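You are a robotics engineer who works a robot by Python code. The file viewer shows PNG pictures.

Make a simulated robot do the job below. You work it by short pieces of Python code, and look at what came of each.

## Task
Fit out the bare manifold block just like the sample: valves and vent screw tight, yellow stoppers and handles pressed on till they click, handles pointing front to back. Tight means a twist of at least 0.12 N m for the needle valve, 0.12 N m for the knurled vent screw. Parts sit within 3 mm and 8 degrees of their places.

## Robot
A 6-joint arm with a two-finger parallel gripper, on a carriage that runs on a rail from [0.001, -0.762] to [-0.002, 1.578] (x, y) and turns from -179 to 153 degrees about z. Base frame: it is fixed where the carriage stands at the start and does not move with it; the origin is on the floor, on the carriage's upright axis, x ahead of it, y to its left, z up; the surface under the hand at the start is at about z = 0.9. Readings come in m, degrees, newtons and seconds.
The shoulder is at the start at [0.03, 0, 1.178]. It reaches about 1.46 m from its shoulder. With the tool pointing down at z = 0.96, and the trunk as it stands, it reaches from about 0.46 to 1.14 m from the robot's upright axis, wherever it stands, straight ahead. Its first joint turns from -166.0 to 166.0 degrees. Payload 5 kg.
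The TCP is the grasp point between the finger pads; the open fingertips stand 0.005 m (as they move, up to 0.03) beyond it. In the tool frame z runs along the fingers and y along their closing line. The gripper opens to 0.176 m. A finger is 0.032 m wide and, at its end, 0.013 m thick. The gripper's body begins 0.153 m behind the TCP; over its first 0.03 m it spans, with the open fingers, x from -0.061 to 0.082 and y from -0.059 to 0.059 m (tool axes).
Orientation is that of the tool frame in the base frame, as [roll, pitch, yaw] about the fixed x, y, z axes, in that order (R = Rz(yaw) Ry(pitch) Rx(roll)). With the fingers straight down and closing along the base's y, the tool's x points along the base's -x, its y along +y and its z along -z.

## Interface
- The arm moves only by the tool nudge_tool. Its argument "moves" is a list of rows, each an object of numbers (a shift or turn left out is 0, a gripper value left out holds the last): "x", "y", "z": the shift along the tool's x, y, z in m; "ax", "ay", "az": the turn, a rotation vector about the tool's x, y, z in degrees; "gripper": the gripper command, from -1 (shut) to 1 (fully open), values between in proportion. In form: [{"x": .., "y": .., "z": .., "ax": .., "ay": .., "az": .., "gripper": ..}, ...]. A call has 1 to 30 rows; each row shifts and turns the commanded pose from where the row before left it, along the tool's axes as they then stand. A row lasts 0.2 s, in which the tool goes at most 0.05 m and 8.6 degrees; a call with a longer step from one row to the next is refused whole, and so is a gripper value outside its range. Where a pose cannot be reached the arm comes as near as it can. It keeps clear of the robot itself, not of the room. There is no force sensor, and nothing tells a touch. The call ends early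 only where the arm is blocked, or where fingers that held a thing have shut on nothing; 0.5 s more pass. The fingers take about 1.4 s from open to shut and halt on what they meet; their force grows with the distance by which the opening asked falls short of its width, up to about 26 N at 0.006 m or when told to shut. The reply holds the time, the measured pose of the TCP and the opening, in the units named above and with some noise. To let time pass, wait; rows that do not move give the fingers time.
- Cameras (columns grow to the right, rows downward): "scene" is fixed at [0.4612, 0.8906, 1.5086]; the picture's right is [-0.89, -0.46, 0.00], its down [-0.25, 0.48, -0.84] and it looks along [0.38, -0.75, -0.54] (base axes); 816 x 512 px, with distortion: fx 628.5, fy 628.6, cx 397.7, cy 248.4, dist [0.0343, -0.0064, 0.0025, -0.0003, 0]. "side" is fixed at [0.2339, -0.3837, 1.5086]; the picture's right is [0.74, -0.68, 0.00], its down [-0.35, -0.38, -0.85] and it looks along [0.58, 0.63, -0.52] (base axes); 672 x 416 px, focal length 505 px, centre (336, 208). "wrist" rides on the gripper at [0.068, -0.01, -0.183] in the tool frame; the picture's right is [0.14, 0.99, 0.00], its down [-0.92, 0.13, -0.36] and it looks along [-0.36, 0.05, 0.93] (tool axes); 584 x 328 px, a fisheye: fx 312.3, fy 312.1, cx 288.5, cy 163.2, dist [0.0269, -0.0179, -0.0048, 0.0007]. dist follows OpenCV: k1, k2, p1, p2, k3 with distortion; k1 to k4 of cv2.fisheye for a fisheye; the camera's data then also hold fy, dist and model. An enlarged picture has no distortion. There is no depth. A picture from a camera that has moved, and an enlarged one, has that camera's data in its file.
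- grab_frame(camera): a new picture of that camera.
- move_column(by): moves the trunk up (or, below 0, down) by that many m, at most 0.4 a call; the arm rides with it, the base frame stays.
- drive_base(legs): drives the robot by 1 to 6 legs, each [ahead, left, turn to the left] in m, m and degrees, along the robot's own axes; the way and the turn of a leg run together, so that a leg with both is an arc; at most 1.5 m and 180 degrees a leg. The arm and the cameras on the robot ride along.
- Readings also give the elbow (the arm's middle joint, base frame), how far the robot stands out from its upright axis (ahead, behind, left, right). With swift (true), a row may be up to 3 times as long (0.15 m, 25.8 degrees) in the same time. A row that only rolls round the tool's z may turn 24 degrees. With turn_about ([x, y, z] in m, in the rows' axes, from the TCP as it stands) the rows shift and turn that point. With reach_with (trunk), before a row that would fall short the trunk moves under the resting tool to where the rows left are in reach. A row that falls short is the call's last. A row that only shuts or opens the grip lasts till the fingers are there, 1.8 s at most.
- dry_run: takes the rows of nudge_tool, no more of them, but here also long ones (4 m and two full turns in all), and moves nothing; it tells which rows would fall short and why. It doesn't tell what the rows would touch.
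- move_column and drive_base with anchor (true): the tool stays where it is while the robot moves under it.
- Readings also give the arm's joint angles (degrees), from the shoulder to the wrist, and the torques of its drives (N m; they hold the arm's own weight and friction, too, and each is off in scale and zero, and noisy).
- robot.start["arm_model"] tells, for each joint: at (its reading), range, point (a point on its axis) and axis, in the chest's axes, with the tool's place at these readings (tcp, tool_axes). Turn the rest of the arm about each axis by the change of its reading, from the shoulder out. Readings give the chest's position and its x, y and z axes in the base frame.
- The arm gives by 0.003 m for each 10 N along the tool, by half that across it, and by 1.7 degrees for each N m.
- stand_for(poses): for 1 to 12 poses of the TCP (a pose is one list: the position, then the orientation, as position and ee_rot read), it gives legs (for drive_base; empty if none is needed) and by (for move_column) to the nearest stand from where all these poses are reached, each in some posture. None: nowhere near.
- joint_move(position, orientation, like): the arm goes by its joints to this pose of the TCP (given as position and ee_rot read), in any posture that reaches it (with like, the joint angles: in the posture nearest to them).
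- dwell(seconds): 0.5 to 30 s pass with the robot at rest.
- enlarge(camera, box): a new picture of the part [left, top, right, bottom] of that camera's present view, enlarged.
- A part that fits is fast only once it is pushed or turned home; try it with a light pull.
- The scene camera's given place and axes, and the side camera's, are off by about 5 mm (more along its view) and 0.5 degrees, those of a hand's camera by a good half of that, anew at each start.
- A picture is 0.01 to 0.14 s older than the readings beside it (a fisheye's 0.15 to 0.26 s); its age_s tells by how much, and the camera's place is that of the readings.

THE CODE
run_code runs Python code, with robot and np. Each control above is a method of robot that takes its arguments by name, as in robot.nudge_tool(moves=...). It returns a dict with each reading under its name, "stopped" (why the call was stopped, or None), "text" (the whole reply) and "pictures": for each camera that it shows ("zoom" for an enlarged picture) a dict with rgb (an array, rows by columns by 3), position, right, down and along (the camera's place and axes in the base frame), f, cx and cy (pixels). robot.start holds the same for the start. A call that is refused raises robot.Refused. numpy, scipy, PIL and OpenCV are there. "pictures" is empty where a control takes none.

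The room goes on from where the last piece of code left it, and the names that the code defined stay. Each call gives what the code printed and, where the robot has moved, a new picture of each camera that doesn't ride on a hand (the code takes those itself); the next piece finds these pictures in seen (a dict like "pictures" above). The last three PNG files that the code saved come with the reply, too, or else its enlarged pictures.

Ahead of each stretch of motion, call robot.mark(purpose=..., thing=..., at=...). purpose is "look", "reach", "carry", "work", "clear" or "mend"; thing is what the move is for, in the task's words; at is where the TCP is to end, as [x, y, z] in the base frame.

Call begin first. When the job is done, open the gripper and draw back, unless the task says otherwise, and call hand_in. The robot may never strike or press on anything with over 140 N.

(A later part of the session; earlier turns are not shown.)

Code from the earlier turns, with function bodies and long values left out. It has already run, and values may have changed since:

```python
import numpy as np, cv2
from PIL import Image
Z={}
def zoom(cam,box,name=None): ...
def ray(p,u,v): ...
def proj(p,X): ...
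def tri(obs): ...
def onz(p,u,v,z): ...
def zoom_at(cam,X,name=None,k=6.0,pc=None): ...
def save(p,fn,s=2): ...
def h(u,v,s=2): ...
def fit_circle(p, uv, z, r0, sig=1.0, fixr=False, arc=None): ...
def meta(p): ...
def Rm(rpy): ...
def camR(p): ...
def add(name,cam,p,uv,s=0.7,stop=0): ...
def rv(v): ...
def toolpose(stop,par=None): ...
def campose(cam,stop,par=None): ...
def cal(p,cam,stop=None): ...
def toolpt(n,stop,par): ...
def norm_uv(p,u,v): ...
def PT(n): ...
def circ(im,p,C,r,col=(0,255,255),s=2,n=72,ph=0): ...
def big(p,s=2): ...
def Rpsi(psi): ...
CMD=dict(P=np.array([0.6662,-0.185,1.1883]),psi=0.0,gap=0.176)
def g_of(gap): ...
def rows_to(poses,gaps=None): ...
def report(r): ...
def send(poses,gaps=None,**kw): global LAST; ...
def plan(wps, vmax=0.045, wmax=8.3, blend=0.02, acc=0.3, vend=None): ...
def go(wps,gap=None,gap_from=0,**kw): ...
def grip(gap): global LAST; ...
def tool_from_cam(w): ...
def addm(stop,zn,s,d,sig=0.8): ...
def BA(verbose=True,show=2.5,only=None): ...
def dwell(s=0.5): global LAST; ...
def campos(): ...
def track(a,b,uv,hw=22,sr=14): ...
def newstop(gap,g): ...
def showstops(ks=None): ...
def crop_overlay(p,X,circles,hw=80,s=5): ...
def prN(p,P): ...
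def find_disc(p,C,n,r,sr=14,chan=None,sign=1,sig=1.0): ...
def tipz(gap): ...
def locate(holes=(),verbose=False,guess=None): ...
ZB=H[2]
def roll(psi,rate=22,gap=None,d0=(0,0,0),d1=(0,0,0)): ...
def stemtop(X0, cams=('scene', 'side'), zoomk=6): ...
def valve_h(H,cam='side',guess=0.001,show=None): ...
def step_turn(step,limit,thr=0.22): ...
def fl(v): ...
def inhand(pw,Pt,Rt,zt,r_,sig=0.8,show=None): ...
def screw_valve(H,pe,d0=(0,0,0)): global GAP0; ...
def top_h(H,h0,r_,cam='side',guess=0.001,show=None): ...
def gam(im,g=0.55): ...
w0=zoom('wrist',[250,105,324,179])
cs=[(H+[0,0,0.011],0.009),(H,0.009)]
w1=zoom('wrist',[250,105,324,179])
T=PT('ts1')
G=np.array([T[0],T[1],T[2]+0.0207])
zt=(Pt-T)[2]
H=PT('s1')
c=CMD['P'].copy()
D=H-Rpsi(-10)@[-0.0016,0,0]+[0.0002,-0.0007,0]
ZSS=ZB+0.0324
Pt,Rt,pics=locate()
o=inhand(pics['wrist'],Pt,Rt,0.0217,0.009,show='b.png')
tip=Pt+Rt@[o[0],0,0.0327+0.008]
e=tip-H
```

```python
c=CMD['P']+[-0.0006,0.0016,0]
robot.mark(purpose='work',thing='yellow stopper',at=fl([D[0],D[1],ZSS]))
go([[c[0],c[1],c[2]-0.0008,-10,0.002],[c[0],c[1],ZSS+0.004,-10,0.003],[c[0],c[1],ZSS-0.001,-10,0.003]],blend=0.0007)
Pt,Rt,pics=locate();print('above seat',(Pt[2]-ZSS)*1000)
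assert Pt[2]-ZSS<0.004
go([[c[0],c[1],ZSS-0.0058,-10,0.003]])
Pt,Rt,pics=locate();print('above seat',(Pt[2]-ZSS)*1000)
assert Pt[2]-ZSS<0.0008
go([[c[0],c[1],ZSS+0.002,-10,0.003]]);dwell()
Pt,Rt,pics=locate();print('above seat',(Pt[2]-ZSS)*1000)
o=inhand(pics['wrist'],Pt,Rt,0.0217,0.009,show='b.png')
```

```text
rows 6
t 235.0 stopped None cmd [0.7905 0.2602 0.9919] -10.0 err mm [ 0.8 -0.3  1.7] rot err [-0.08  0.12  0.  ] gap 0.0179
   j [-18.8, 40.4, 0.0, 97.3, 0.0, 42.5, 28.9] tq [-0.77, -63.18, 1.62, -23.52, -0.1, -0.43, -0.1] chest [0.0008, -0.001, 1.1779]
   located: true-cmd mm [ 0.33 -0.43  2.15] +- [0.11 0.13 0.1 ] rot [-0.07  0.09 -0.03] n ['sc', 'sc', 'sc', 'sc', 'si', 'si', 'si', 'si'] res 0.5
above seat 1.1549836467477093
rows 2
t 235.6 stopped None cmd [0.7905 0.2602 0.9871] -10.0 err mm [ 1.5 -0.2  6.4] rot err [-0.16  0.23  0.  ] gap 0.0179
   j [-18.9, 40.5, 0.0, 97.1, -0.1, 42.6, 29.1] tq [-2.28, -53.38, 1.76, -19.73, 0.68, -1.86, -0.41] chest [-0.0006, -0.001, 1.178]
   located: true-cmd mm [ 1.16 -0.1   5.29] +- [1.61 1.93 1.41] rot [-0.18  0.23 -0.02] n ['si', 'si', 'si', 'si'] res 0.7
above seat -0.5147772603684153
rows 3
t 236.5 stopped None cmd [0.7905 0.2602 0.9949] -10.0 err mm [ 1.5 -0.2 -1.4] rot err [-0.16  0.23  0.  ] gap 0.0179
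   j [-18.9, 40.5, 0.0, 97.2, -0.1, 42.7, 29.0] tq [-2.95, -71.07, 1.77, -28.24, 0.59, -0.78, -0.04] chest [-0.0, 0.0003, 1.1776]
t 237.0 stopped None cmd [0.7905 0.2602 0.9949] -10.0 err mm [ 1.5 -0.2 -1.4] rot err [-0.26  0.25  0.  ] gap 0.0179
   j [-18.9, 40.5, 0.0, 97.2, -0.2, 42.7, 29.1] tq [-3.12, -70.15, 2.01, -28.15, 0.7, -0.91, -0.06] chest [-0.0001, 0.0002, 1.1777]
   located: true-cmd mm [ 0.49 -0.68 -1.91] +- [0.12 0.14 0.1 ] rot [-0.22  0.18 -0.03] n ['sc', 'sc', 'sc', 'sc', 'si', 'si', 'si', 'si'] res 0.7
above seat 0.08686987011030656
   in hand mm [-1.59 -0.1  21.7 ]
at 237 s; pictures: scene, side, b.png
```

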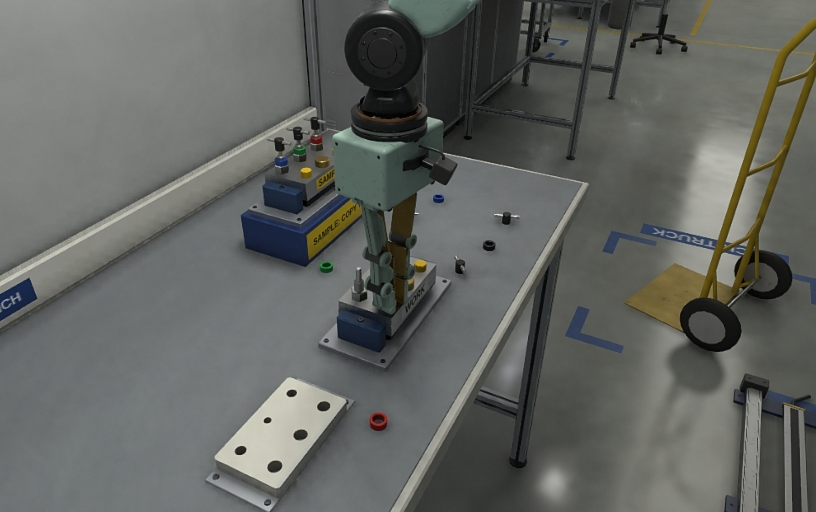

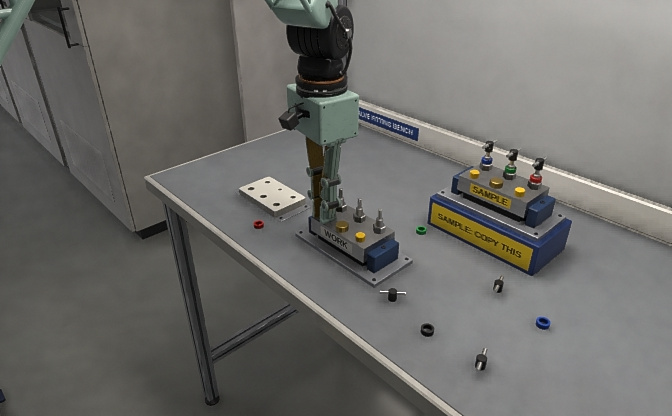

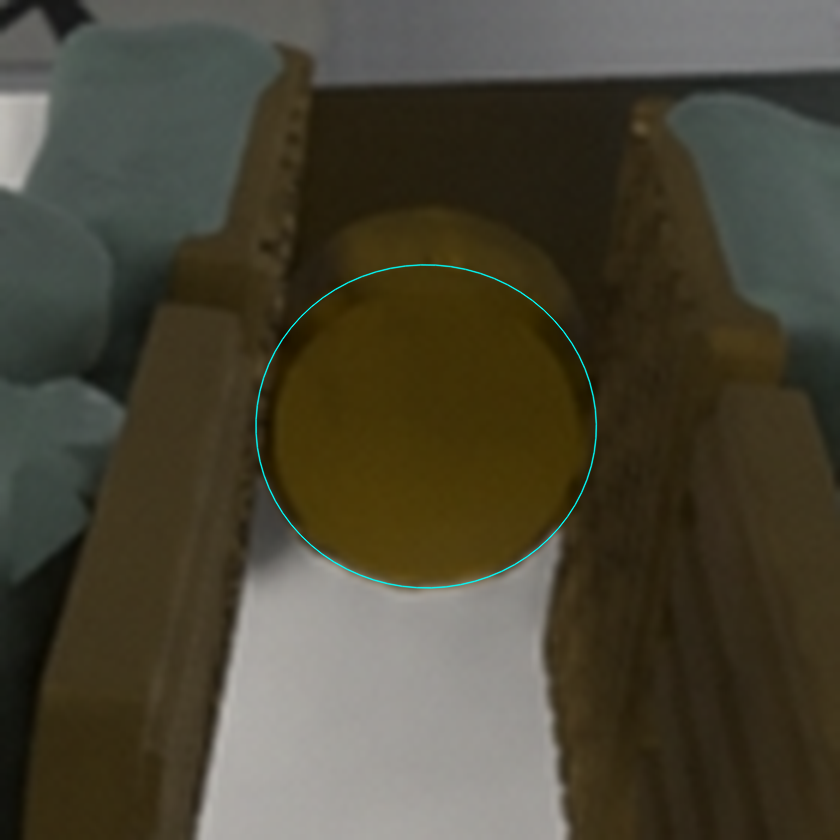

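```python
ims=[]
for n,r_ in(('red',0.0078),('green',0.0078),('blue',0.0078),('hA',0.0068),('hB',0.0068),('hC',0.0068)):
    X=PT(n);row=[]
    for cam in('scene','side'):
        p=cal(zoom_at(cam,X),cam);Z[n+cam]=p
        row.append(crop_overlay(p,X-[0,0,0.005],[(X,r_),(X-[0,0,0.0095 if r_>0.007 else 0.0195],0.011 if r_>0.007 else 0.008)],50 if r_>0.007 else 100,5 if r_>0.007 else 2.5))
    ims.append(np.vstack(row));print(n,X)
Image.fromarray(gam(np.hstack(ims[:3]),0.7)).save('a.png');Image.fromarray(gam(np.hstack(ims[3:]),0.7)).save('b.png')
print('stand corner',onz(cal(Z['sc_work'],'scene'),111,130,0.898),onz(cal(Z['sd_fR0'],'side'),*h(330,588),0.898))
a=cal(Z['sc_loose'],'scene');b=cal(Z['sd_loose'],'side')
for n,e1,e2 in(('hA',((91,154),(457,58)),((207,166),(432,109))),('hB',((576,170),(398,310)),((695,178),(371.5,381))),('hC',((387,373),(124,117)),((431.5,446),(34,111)))):
    A=tri([(a,*e1[0]),(b,*e1[1])])[0];B=tri([(a,*e2[0]),(b,*e2[1])])[0];d=A-B;print(n,A,B,np.degrees(np.arctan2(d[1],d[0])))
```

```text
red [0.7299 0.407  0.9079]
green [0.9703 0.1517 0.9079]
blue [ 0.903  -0.1616  0.908 ]
hA [ 0.9254 -0.0623  0.9179]
hB [ 0.7523 -0.1413  0.9179]
hC [0.768  0.0523 0.9179]
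stand corner [1.0063 0.1612 0.898 ] [ 1.0092 -0.0839  0.898 ]
hA [ 0.9483 -0.056   0.9138] [ 0.9037 -0.0693  0.9133] 16.61457605278862
hB [ 0.774  -0.1341  0.9132] [ 0.7305 -0.1492  0.9137] 19.170940369757737
hC [0.7834 0.0344 0.9132] [0.7527 0.0688 0.9132] -48.270357826105894
at 237 s; pictures: a.png, b.png
```

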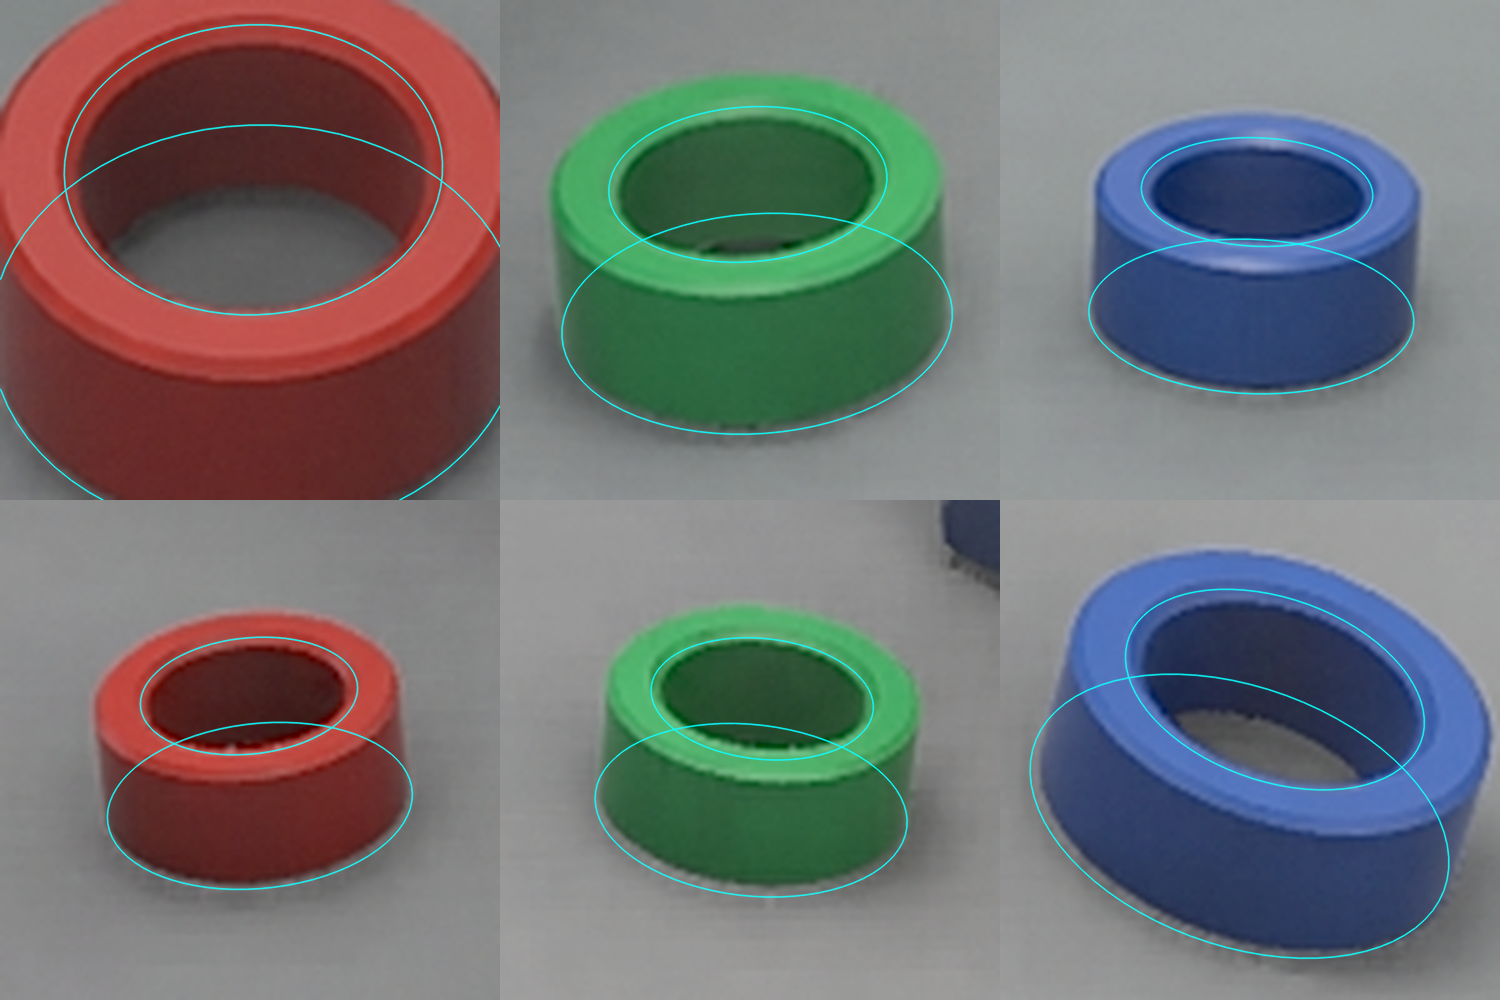

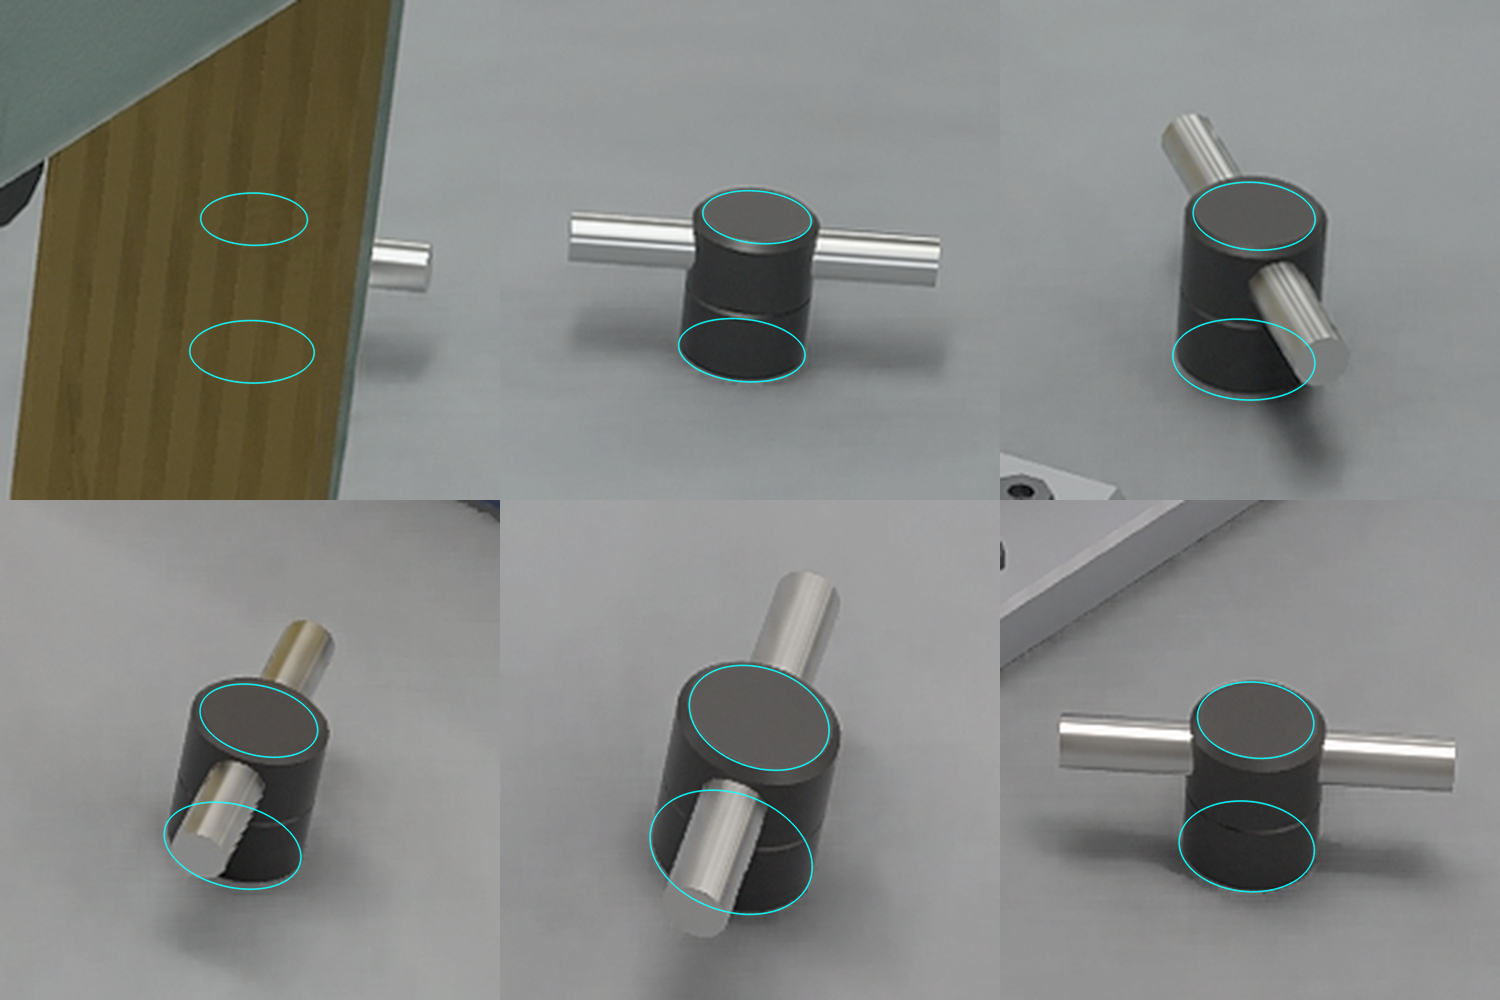

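```python
ZT=0.8984
def ring_pose(n):
    T=PT(n);T[2]=ZT+0.010;return T,np.array([T[0],T[1],ZT+0.0326])
T,G=ring_pose('red');c=CMD['P'].copy()
robot.mark(purpose='clear',thing='yellow stopper',at=fl([c[0],c[1],1.03]))
grip(0.032)
robot.mark(purpose='reach',thing='red ring',at=fl(G))
go([[c[0],c[1],1.035,-10,0.025],[G[0],G[1],1.01,-10],[G[0],G[1],G[2],-10,0.016]],blend=0.025,gap=0.038,gap_from=3);dwell()
Pt,Rt,pics=locate()
print('part - tool',(T-Pt)*1000,Rt.T@(T-Pt)*1000)
zt=(Pt-T)[2]
o=inhand(pics['wrist'],Pt,Rt,zt+0.0008,0.011,show='c.png')
top_h(H,0.012,0.008,guess=0.0,show='a.png');top_h(H,0.012,0.008,cam='scene',guess=0.0)
```

```text
t 237.8 stopped None cmd [0.7905 0.2602 0.9949] -10.0 err mm [ 1.1 -0.4 -0.5] rot err [-0.03 -0.2   0.  ] gap 0.0316
   j [-18.9, 40.3, 0.0, 97.5, -0.1, 42.1, 29.1] tq [-0.2, -66.91, 1.9, -25.25, -0.03, 0.04, -0.07] chest [-0.0001, 0.0005, 1.1777]
rows 11
t 240.5 stopped None cmd [0.7299 0.407  0.931 ] -10.0 err mm [1.2 0.9 0.2] rot err [-0.18  0.13 -0.1 ] gap 0.0377
   j [-30.2, 44.7, 0.0, 97.6, -0.1, 38.0, 40.3] tq [-0.75, -69.41, 1.71, -22.63, -0.14, -0.08, -0.11] chest [-0.0002, 0.0004, 1.1778]
t 241.0 stopped None cmd [0.7299 0.407  0.931 ] -10.0 err mm [ 1.3  0.9 -0.3] rot err [-0.2   0.03 -0.1 ] gap 0.0377
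   j [-30.2, 44.7, 0.0, 97.6, -0.1, 37.9, 40.3] tq [-0.85, -70.72, 1.78, -22.8, -0.06, 0.03, -0.13] chest [-0.0001, 0.0004, 1.1777]
   located: true-cmd mm [ 0.89  0.53 -0.08] +- [0.11 0.13 0.14] rot [-0.17  0.02 -0.07] n ['sc', 'sc', 'sc', 'sc', 'si', 'si', 'si'] res 0.7
part - tool [ -0.8887  -0.5312 -22.5247] [ 0.7855 -0.6108 22.5265]
   in hand mm [ 0.67 -0.43 23.33]
   top above seated height mm 0.0 side err px 0.09
   top above seated height mm -0.55 side err px 1.72
at 241 s; pictures: scene, side, c.png, a.png
```

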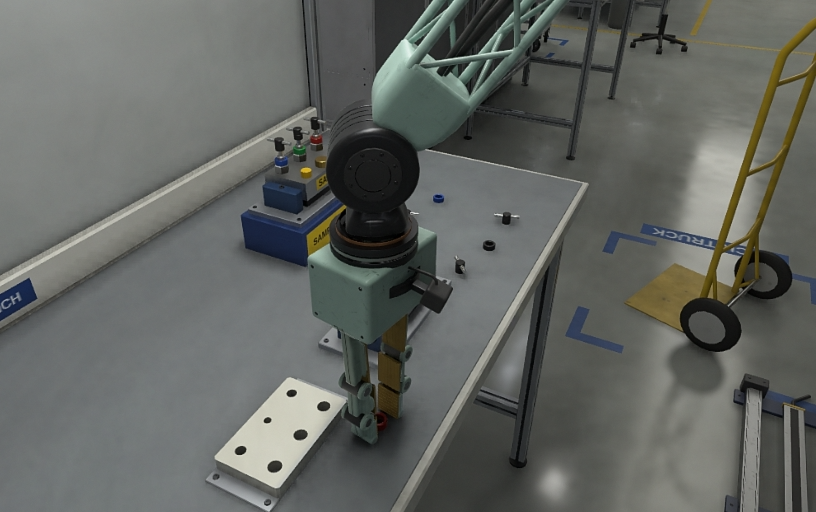

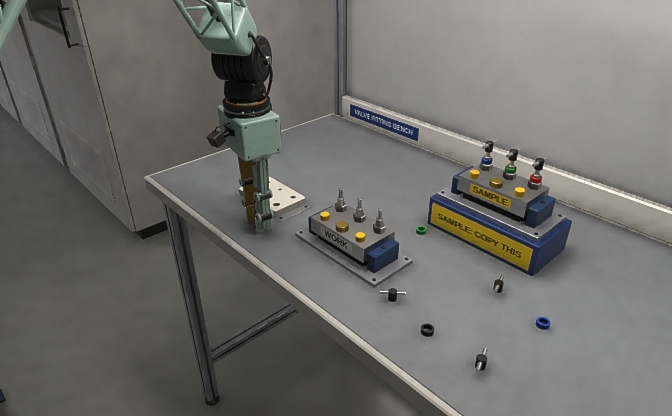

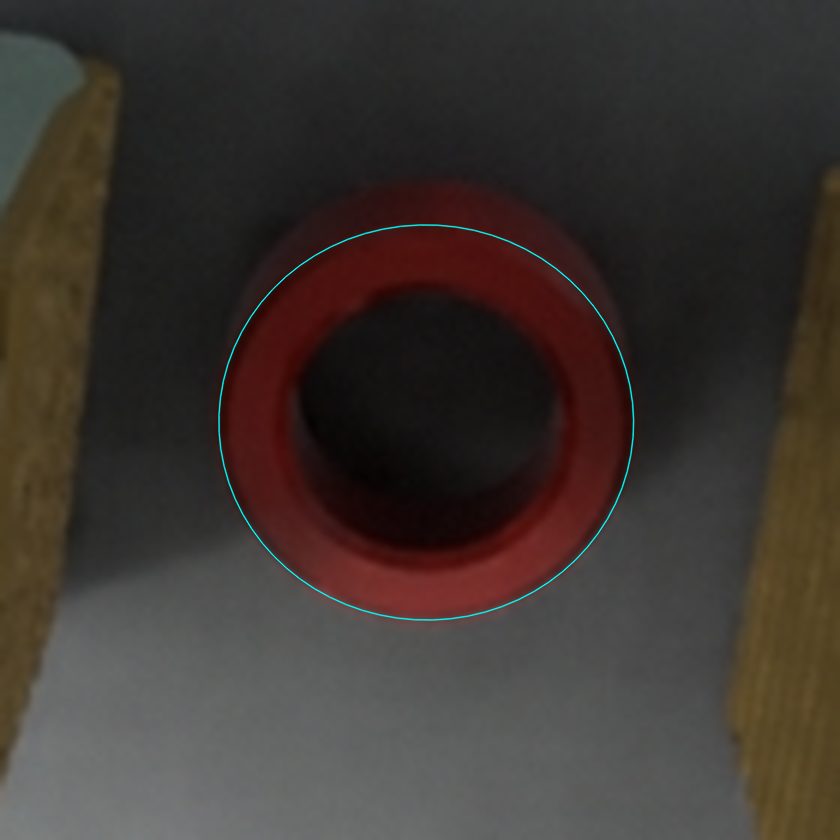

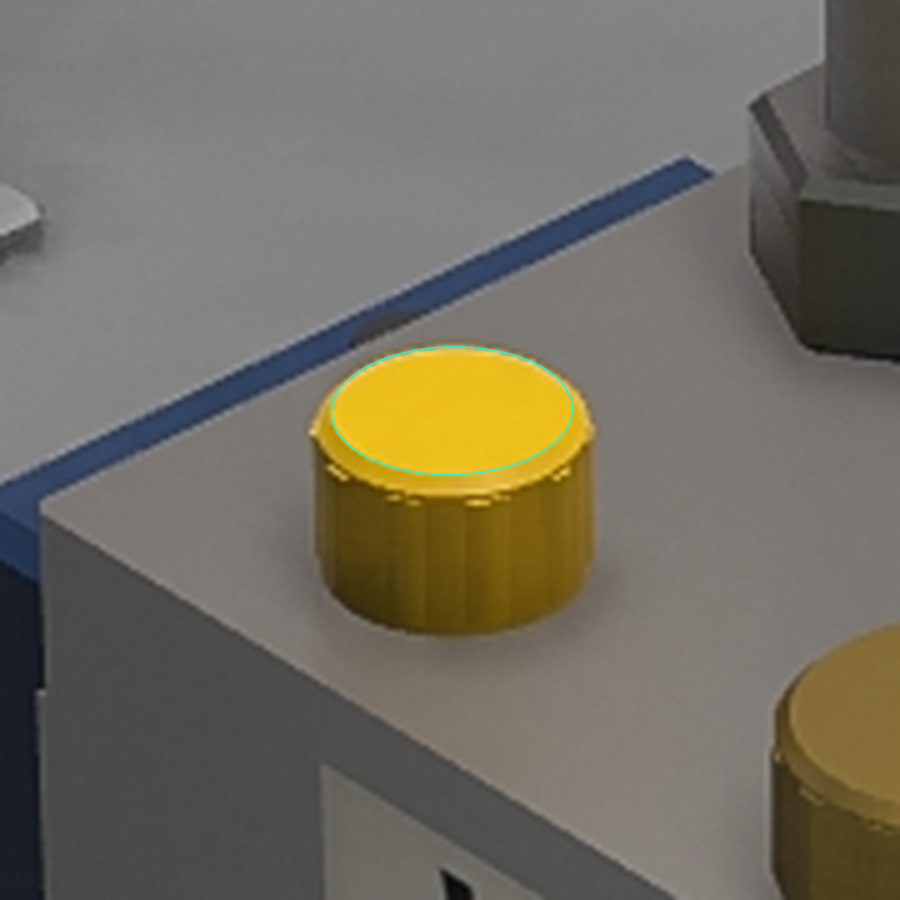

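```python
def ring_carry(name,hole,ox,zt):
    global H,Pt,Rt,pics,e,o
    g=grip(0.016)['finger_gap'];assert 0.020<g<0.023
    H=PT(hole);c=CMD['P'].copy();psi=CMD['psi'];D=H-Rpsi(-10)@[ox,0,0]
    robot.mark(purpose='carry',thing=name+' ring',at=fl([D[0],D[1],ZB+0.023+zt]))
    go([[c[0],c[1],c[2]+0.015,psi,0.02],[c[0],c[1],1.08,psi],[D[0],D[1],1.08,-10],[D[0],D[1],ZB+0.064+zt,-10,0.014]],blend=0.03);dwell()
    Pt,Rt,pics=locate()
    o=inhand(pics['wrist'],Pt,Rt,zt+0.0008,0.011,show='b.png')
    e=Pt+Rt@[o[0],0,zt+0.01]-H;print('ring bottom - hole',e*1000)
ring_carry('red','v3',0.0007,zt)
save(pics['side'],'a.png',1.5)
```

```text
t 242.1 stopped None cmd [0.7299 0.407  0.931 ] -10.0 err mm [ 1.2  0.9 -0.3] rot err [-0.2   0.03 -0.1 ] gap 0.0221
   j [-30.2, 44.7, 0.0, 97.6, -0.1, 37.9, 40.3] tq [-0.83, -70.22, 1.76, -23.03, -0.05, -0.05, -0.14] chest [-0.0001, 0.0004, 1.1777]
rows 14
t 245.2 stopped None cmd [0.8403 0.155  1.0471] -10.0 err mm [ 0.6 -0.5 -1.9] rot err [-0.3   0.05  0.  ] gap 0.0221
   j [-10.9, 39.1, 0.0, 92.3, -0.3, 48.9, 21.1] tq [-0.59, -69.06, 1.48, -27.73, -0.04, 0.11, -0.17] chest [-0.0, 0.0004, 1.1777]
t 245.7 stopped None cmd [0.8403 0.155  1.0471] -10.0 err mm [ 1.1 -0.3 -2.1] rot err [-0.2   0.03 -0.1 ] gap 0.0221
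   j [-10.9, 39.0, 0.0, 92.3, -0.2, 48.9, 21.1] tq [-0.66, -67.35, 2.07, -27.41, -0.06, 0.1, -0.08] chest [-0.0001, 0.0004, 1.1777]
   located: true-cmd mm [ 0.64  0.71 -1.72] +- [0.12 0.14 0.1 ] rot [-0.2   0.01 -0.09] n ['sc', 'sc', 'sc', 'sc', 'si', 'si', 'si', 'si'] res 1.0
   in hand mm [ 0.8  -0.01 23.32]
ring bottom - hole [ 0.5343  0.6182 52.284 ]
at 246 s; pictures: scene, side, b.png, a.png
```

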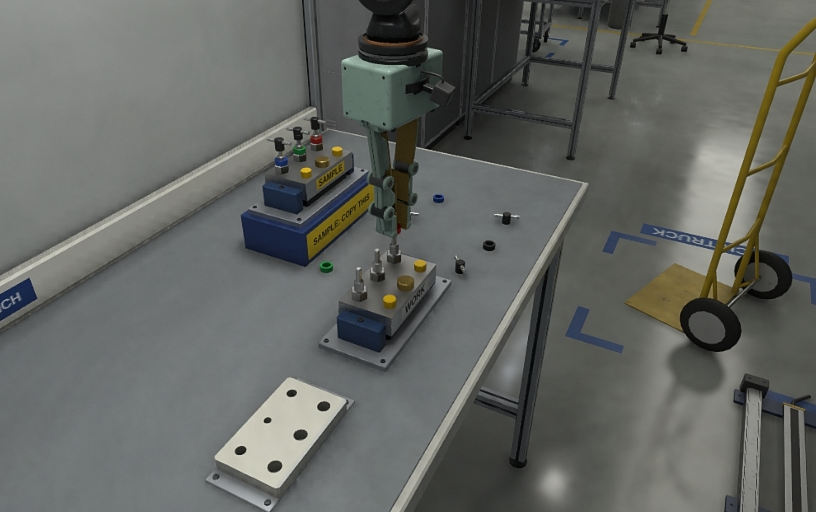

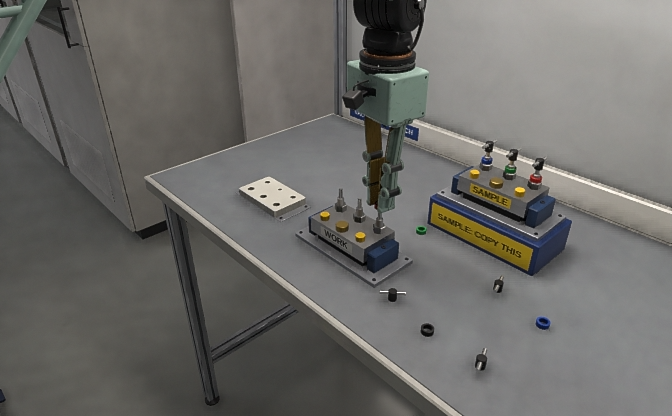

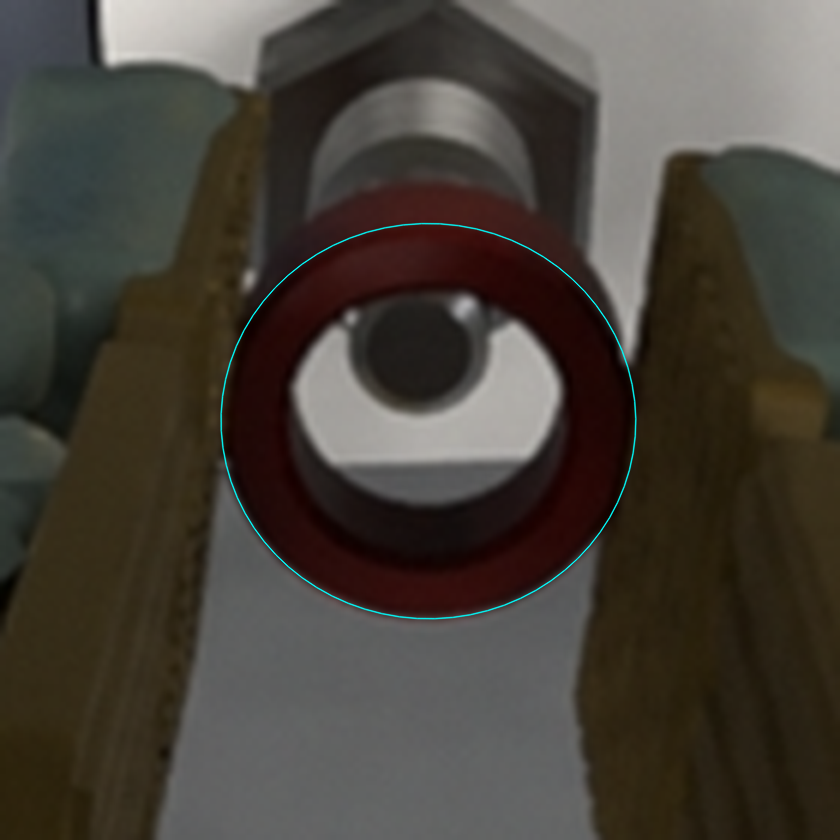

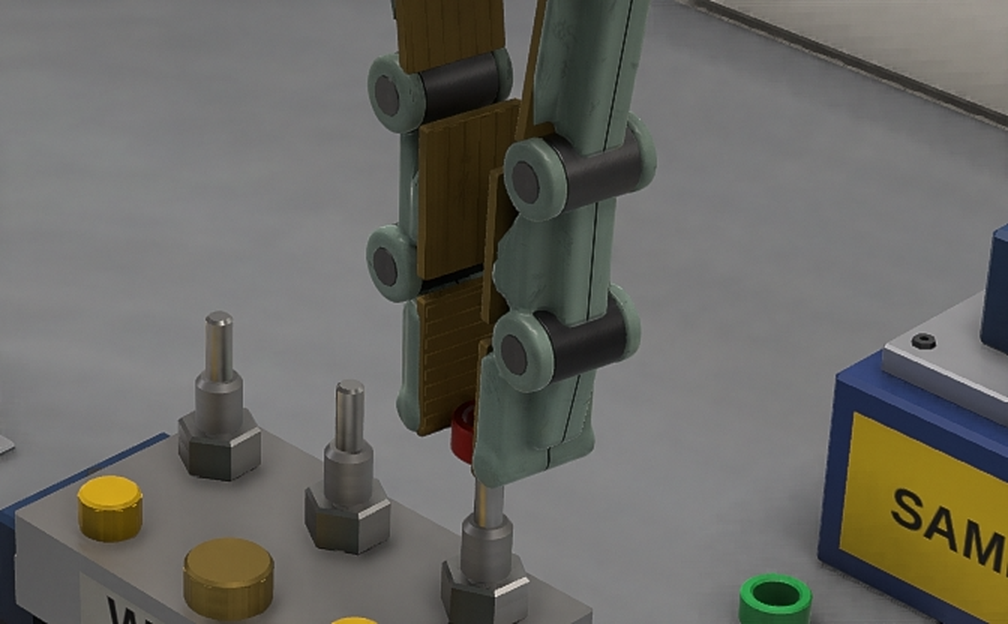

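```python
def ring_down(zt):
    global Pt,Rt,pics,o
    c=CMD['P']-0.8*np.array([e[0],e[1],0]);z0=ZB+0.01+zt
    go([[c[0],c[1],z0+0.033,-10,0.012],[c[0],c[1],z0+0.0118,-10,0.005]],blend=0.003);dwell()
    Pt,Rt,pics=locate()
    o=inhand(pics['wrist'],Pt,Rt,zt+0.0008,0.011,show='b.png')
    print('ring bottom - hole',(Pt+Rt@[o[0],0,zt+0.01]-H)*1000)
ring_down(zt);save(pics['side'],'a.png',1.5)
```

```text
rows 7
t 247.6 stopped None cmd [0.8399 0.1545 1.0049] -10.0 err mm [0.  1.5 0.9] rot err [ 0.1  -0.02 -0.2 ] gap 0.0217
   j [-10.8, 41.0, 0.0, 93.8, 0.0, 45.1, 20.9] tq [-0.53, -63.22, 1.94, -24.09, 0.14, -0.97, -0.18] chest [-0.0005, 0.0003, 1.1778]
t 248.1 stopped None cmd [0.8399 0.1545 1.0049] -10.0 err mm [0.  1.5 0.9] rot err [ 0.1  -0.02 -0.2 ] gap 0.0217
   j [-10.8, 41.0, 0.0, 93.9, 0.0, 45.0, 20.9] tq [-0.67, -62.79, 1.76, -23.45, -0.04, -0.74, -0.18] chest [-0.0004, 0.0003, 1.1778]
   located: true-cmd mm [0.89 0.68 1.63] +- [0.13 0.14 0.1 ] rot [ 0.06 -0.07 -0.15] n ['sc', 'sc', 'sc', 'sc', 'si', 'si', 'si', 'si'] res 0.9
   in hand mm [ 0.9  -0.03 23.32]
ring bottom - hole [ 0.3061  0.2577 13.4276]
at 248 s; pictures: scene, side, b.png, a.png
```

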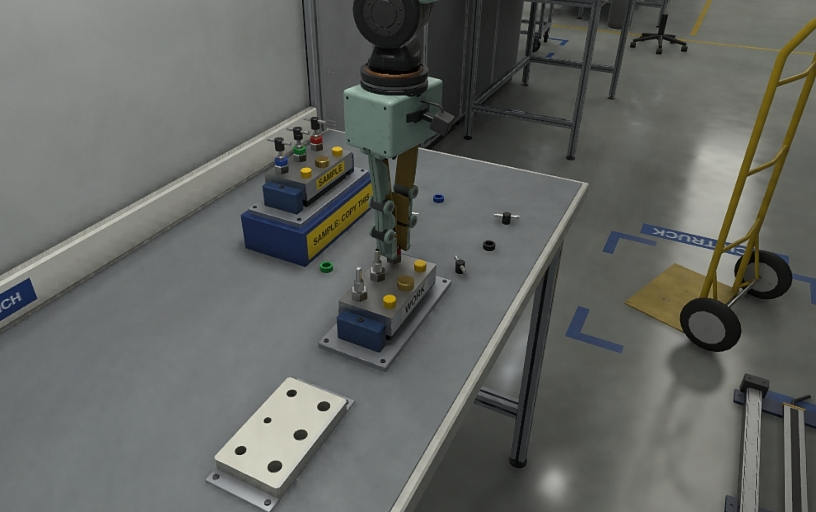

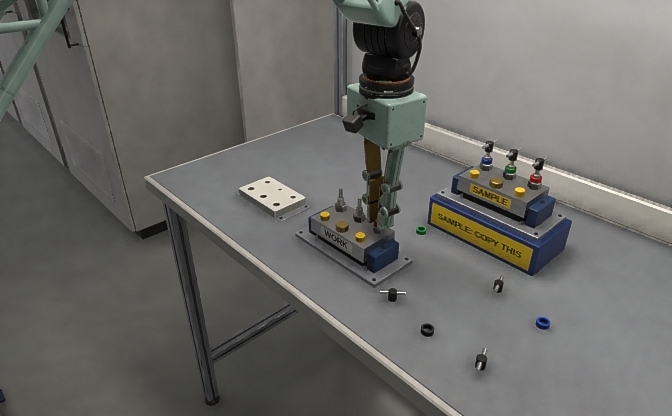

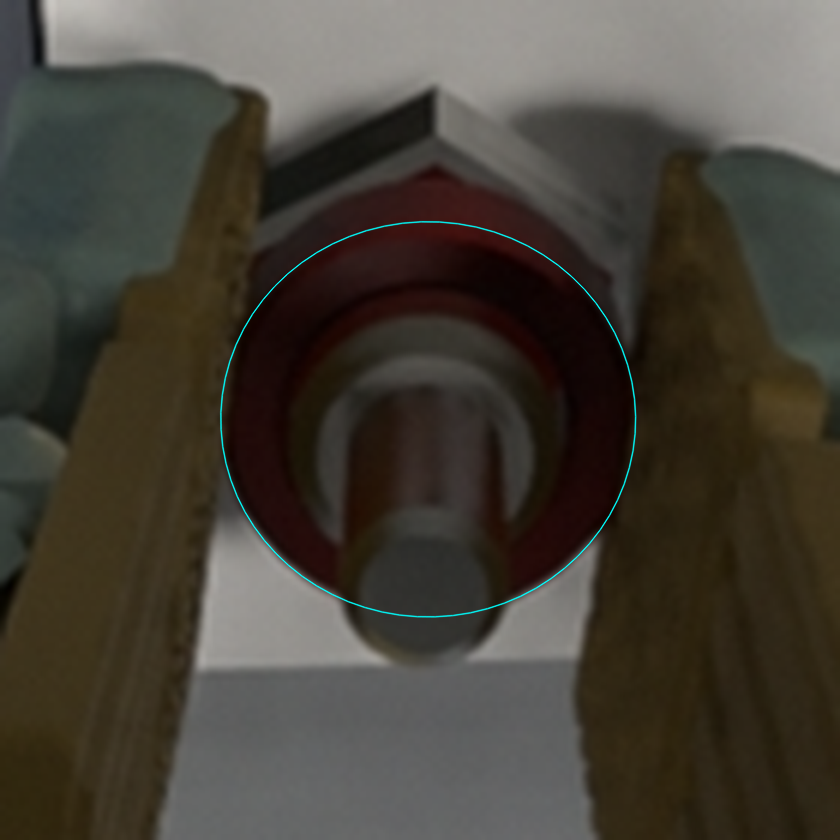

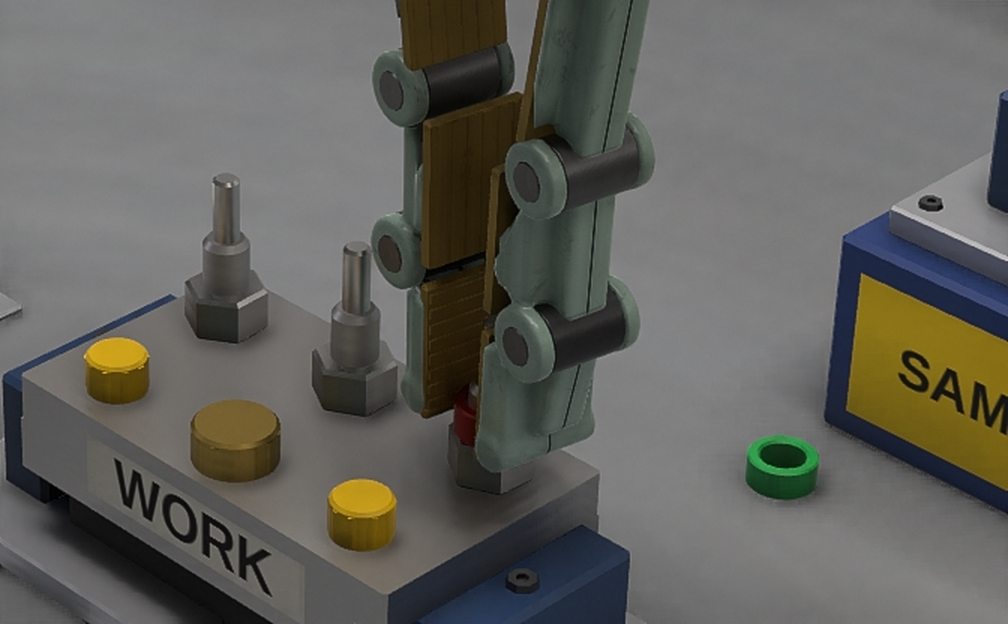

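```python
def ring_reach(prev,name):
    global T,G,Pt,Rt,pics,zt,o
    T,G=ring_pose(name);c=CMD['P'].copy()
    robot.mark(purpose='clear',thing=prev+' ring',at=fl([c[0],c[1],1.055]))
    grip(0.034)
    robot.mark(purpose='reach',thing=name+' ring',at=fl(G))
    go([[c[0],c[1],1.04,-10,0.025],[c[0],c[1],1.07,-10],[G[0],G[1],1.06,-10],[G[0],G[1],0.98,-10,0.035],[G[0],G[1],G[2]+0.0003,-10,0.016]],blend=0.03,gap=0.038,gap_from=4);dwell()
    Pt,Rt,pics=locate()
    print('part - tool',(T-Pt)*1000,Rt.T@(T-Pt)*1000)
    zt=(Pt-T)[2]
    o=inhand(pics['wrist'],Pt,Rt,zt+0.0008,0.011,show='c.png')
ring_reach('red','green')
save(zoom_at('side',H+[0,0,0.02]),'a.png',1.5)
```

```text
t 248.9 stopped None cmd [0.8399 0.1545 1.0049] -10.0 err mm [ 2.3 -0.2 -1.4] rot err [ 0.1  -0.02 -0.2 ] gap 0.0338
   j [-10.8, 41.2, 0.0, 93.9, 0.0, 44.8, 20.9] tq [-0.54, -68.7, 2.03, -26.02, -0.04, 0.08, -0.14] chest [-0.0, 0.0004, 1.1777]
rows 12
t 251.6 stopped None cmd [0.9703 0.1517 0.9313] -10.0 err mm [ 0.7  1.6 -0.9] rot err [ 0.02  0.1  -0.2 ] gap 0.0379
   j [-9.3, 54.6, 0.0, 73.4, -0.2, 52.0, 19.5] tq [-1.17, -83.19, 1.78, -28.08, -0.12, -0.11, -0.1] chest [-0.0, 0.0004, 1.1777]
t 252.1 stopped None cmd [0.9703 0.1517 0.9313] -10.0 err mm [ 0.5  1.7 -0.5] rot err [-0.   0.  -0.2] gap 0.0379
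   j [-9.3, 54.5, 0.0, 73.6, -0.2, 51.9, 19.5] tq [-0.74, -81.74, 2.34, -28.05, -0.11, -0.09, -0.1] chest [-0.0001, 0.0004, 1.1777]
   located: true-cmd mm [ 0.55  1.77 -0.54] +- [0.14 0.15 0.13] rot [-0.05 -0.04 -0.16] n ['sc', 'sc', 'sc', 'sc', 'si', 'si', 'si', 'si'] res 1.2
part - tool [ -0.5474  -1.7694 -22.3602] [ 0.2448 -1.8218 22.3614]
   in hand mm [ 0.38 -1.4  23.16]
at 252 s; pictures: scene, side, c.png, a.png
```

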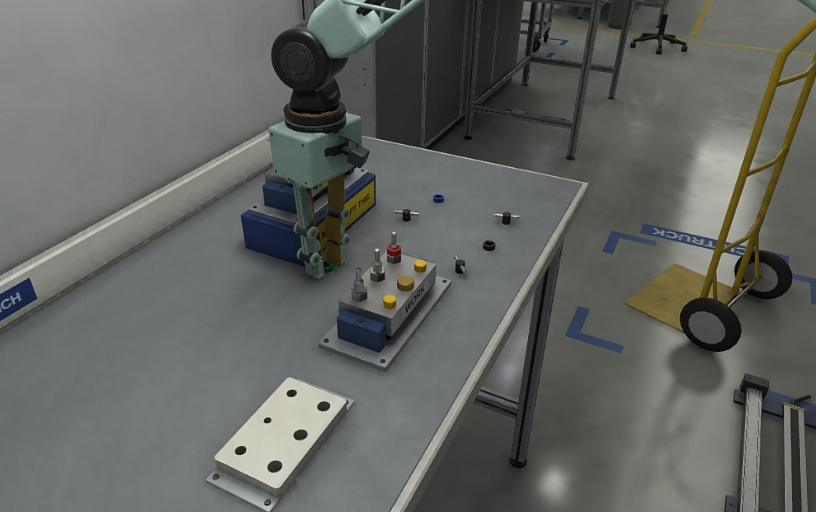

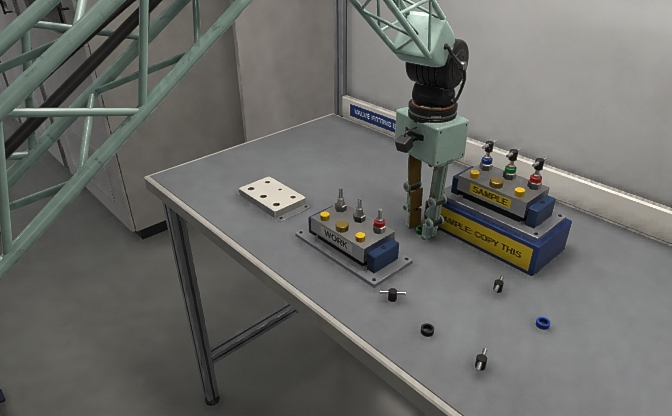

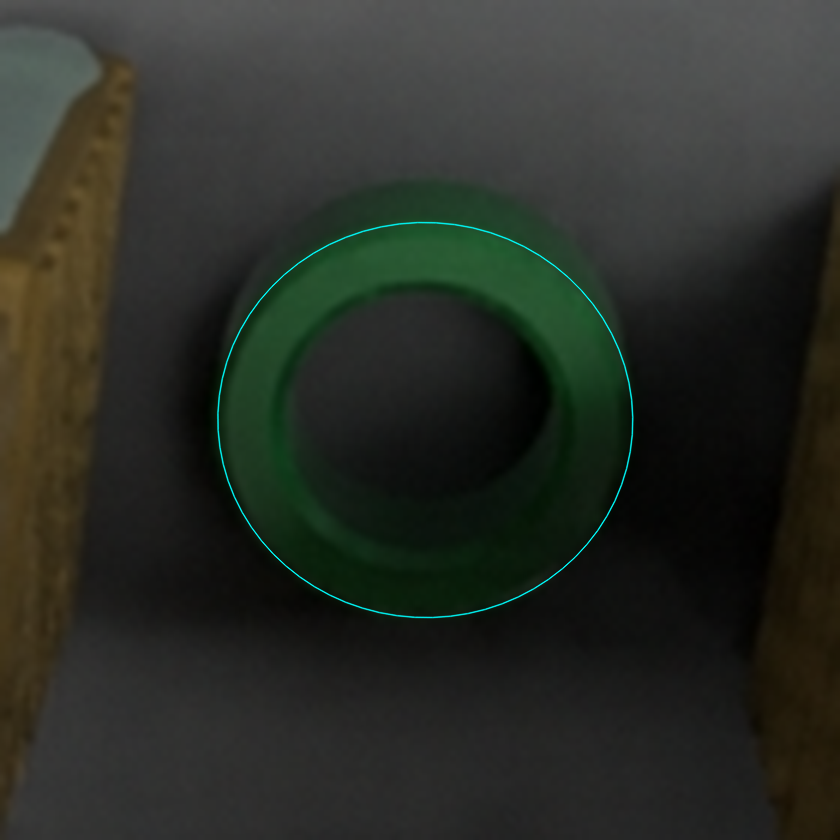

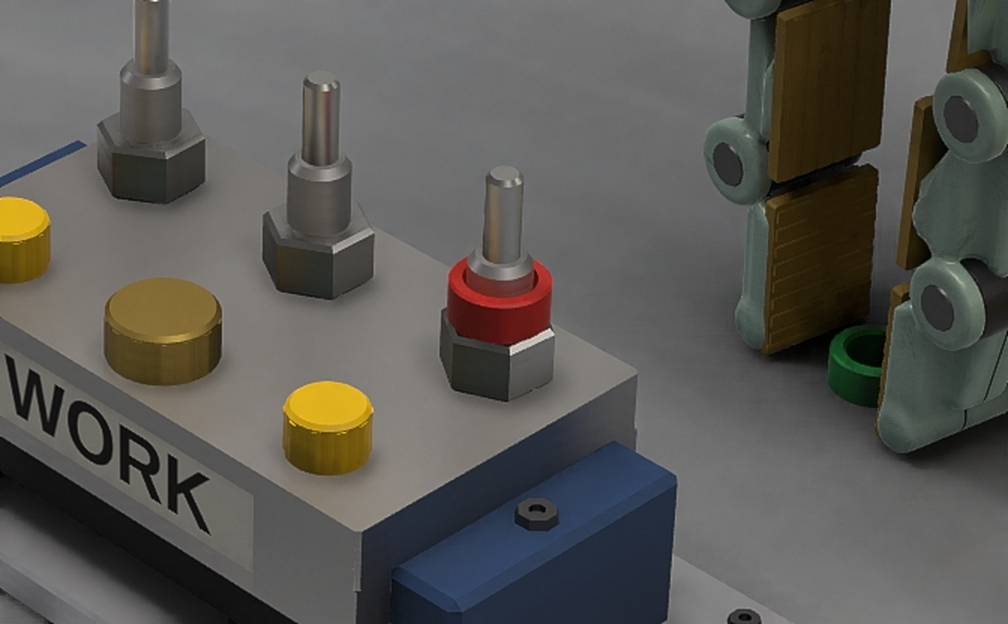

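```python
ring_carry('green','v2',0.0004,zt)
assert np.abs(e[:2]).max()<0.0028 and abs(o[1])<0.0006 and abs(o[0]-0.0004)<0.0008
ring_down(zt);save(pics['side'],'a.png',1.5)
```

```text
t 253.3 stopped None cmd [0.9703 0.1517 0.9313] -10.0 err mm [ 0.5  1.7 -0.5] rot err [-0.   0.  -0.2] gap 0.0215
   j [-9.3, 54.5, 0.0, 73.6, -0.2, 51.9, 19.5] tq [-0.82, -81.73, 1.79, -27.83, -0.07, -0.1, -0.12] chest [-0.0001, 0.0004, 1.1777]
rows 11
t 255.9 stopped None cmd [0.84   0.2091 1.0469] -10.0 err mm [-0.7  0.8 -0.9] rot err [-0.   0.  -0.2] gap 0.0215
   j [-14.6, 39.7, 0.0, 90.7, -0.2, 49.6, 24.7] tq [-0.49, -69.53, 1.94, -26.72, -0.14, -0.07, -0.08] chest [-0.0001, 0.0004, 1.1777]
t 256.4 stopped None cmd [0.84   0.2091 1.0469] -10.0 err mm [-0.7  0.7 -0.8] rot err [-0.   0.  -0.2] gap 0.0215
   j [-14.6, 39.6, 0.0, 90.7, -0.2, 49.6, 24.8] tq [-0.72, -68.33, 2.08, -27.39, -0.06, -0.13, -0.1] chest [-0.0001, 0.0004, 1.1777]
   located: true-cmd mm [-0.17  0.68 -0.67] +- [0.12 0.14 0.1 ] rot [-0.06 -0.05 -0.16] n ['sc', 'sc', 'sc', 'sc', 'si', 'si', 'si', 'si'] res 1.0
   in hand mm [ 0.47  0.01 23.16]
ring bottom - hole [-0.2105  0.6642 53.3374]
rows 7
t 258.0 stopped None cmd [0.8402 0.2086 1.0047] -10.0 err mm [1.6 0.7 1.4] rot err [-0.21 -0.06 -0.1 ] gap 0.0215
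   j [-14.5, 41.9, 0.0, 91.9, -0.3, 46.3, 24.8] tq [-1.3, -64.58, 1.88, -25.31, 0.24, -1.14, -0.11] chest [-0.0008, 0.0003, 1.1785]
t 258.5 stopped None cmd [0.8402 0.2086 1.0047] -10.0 err mm [1.6 0.7 1.4] rot err [-0.21 -0.06 -0.1 ] gap 0.0215
   j [-14.5, 41.9, 0.0, 91.9, -0.2, 46.3, 24.8] tq [-0.93, -64.93, 1.96, -26.49, 0.06, -1.43, -0.16] chest [-0.0007, 0.0003, 1.1785]
   located: true-cmd mm [0.21 0.73 2.03] +- [0.12 0.14 0.1 ] rot [-0.19 -0.09 -0.11] n ['sc', 'sc', 'sc', 'sc', 'si', 'si', 'si', 'si'] res 1.0
   in hand mm [ 0.5  -0.09 23.16]
ring bottom - hole [ 0.3292  0.1099 13.8425]
at 259 s; pictures: scene, side, b.png, a.png
```

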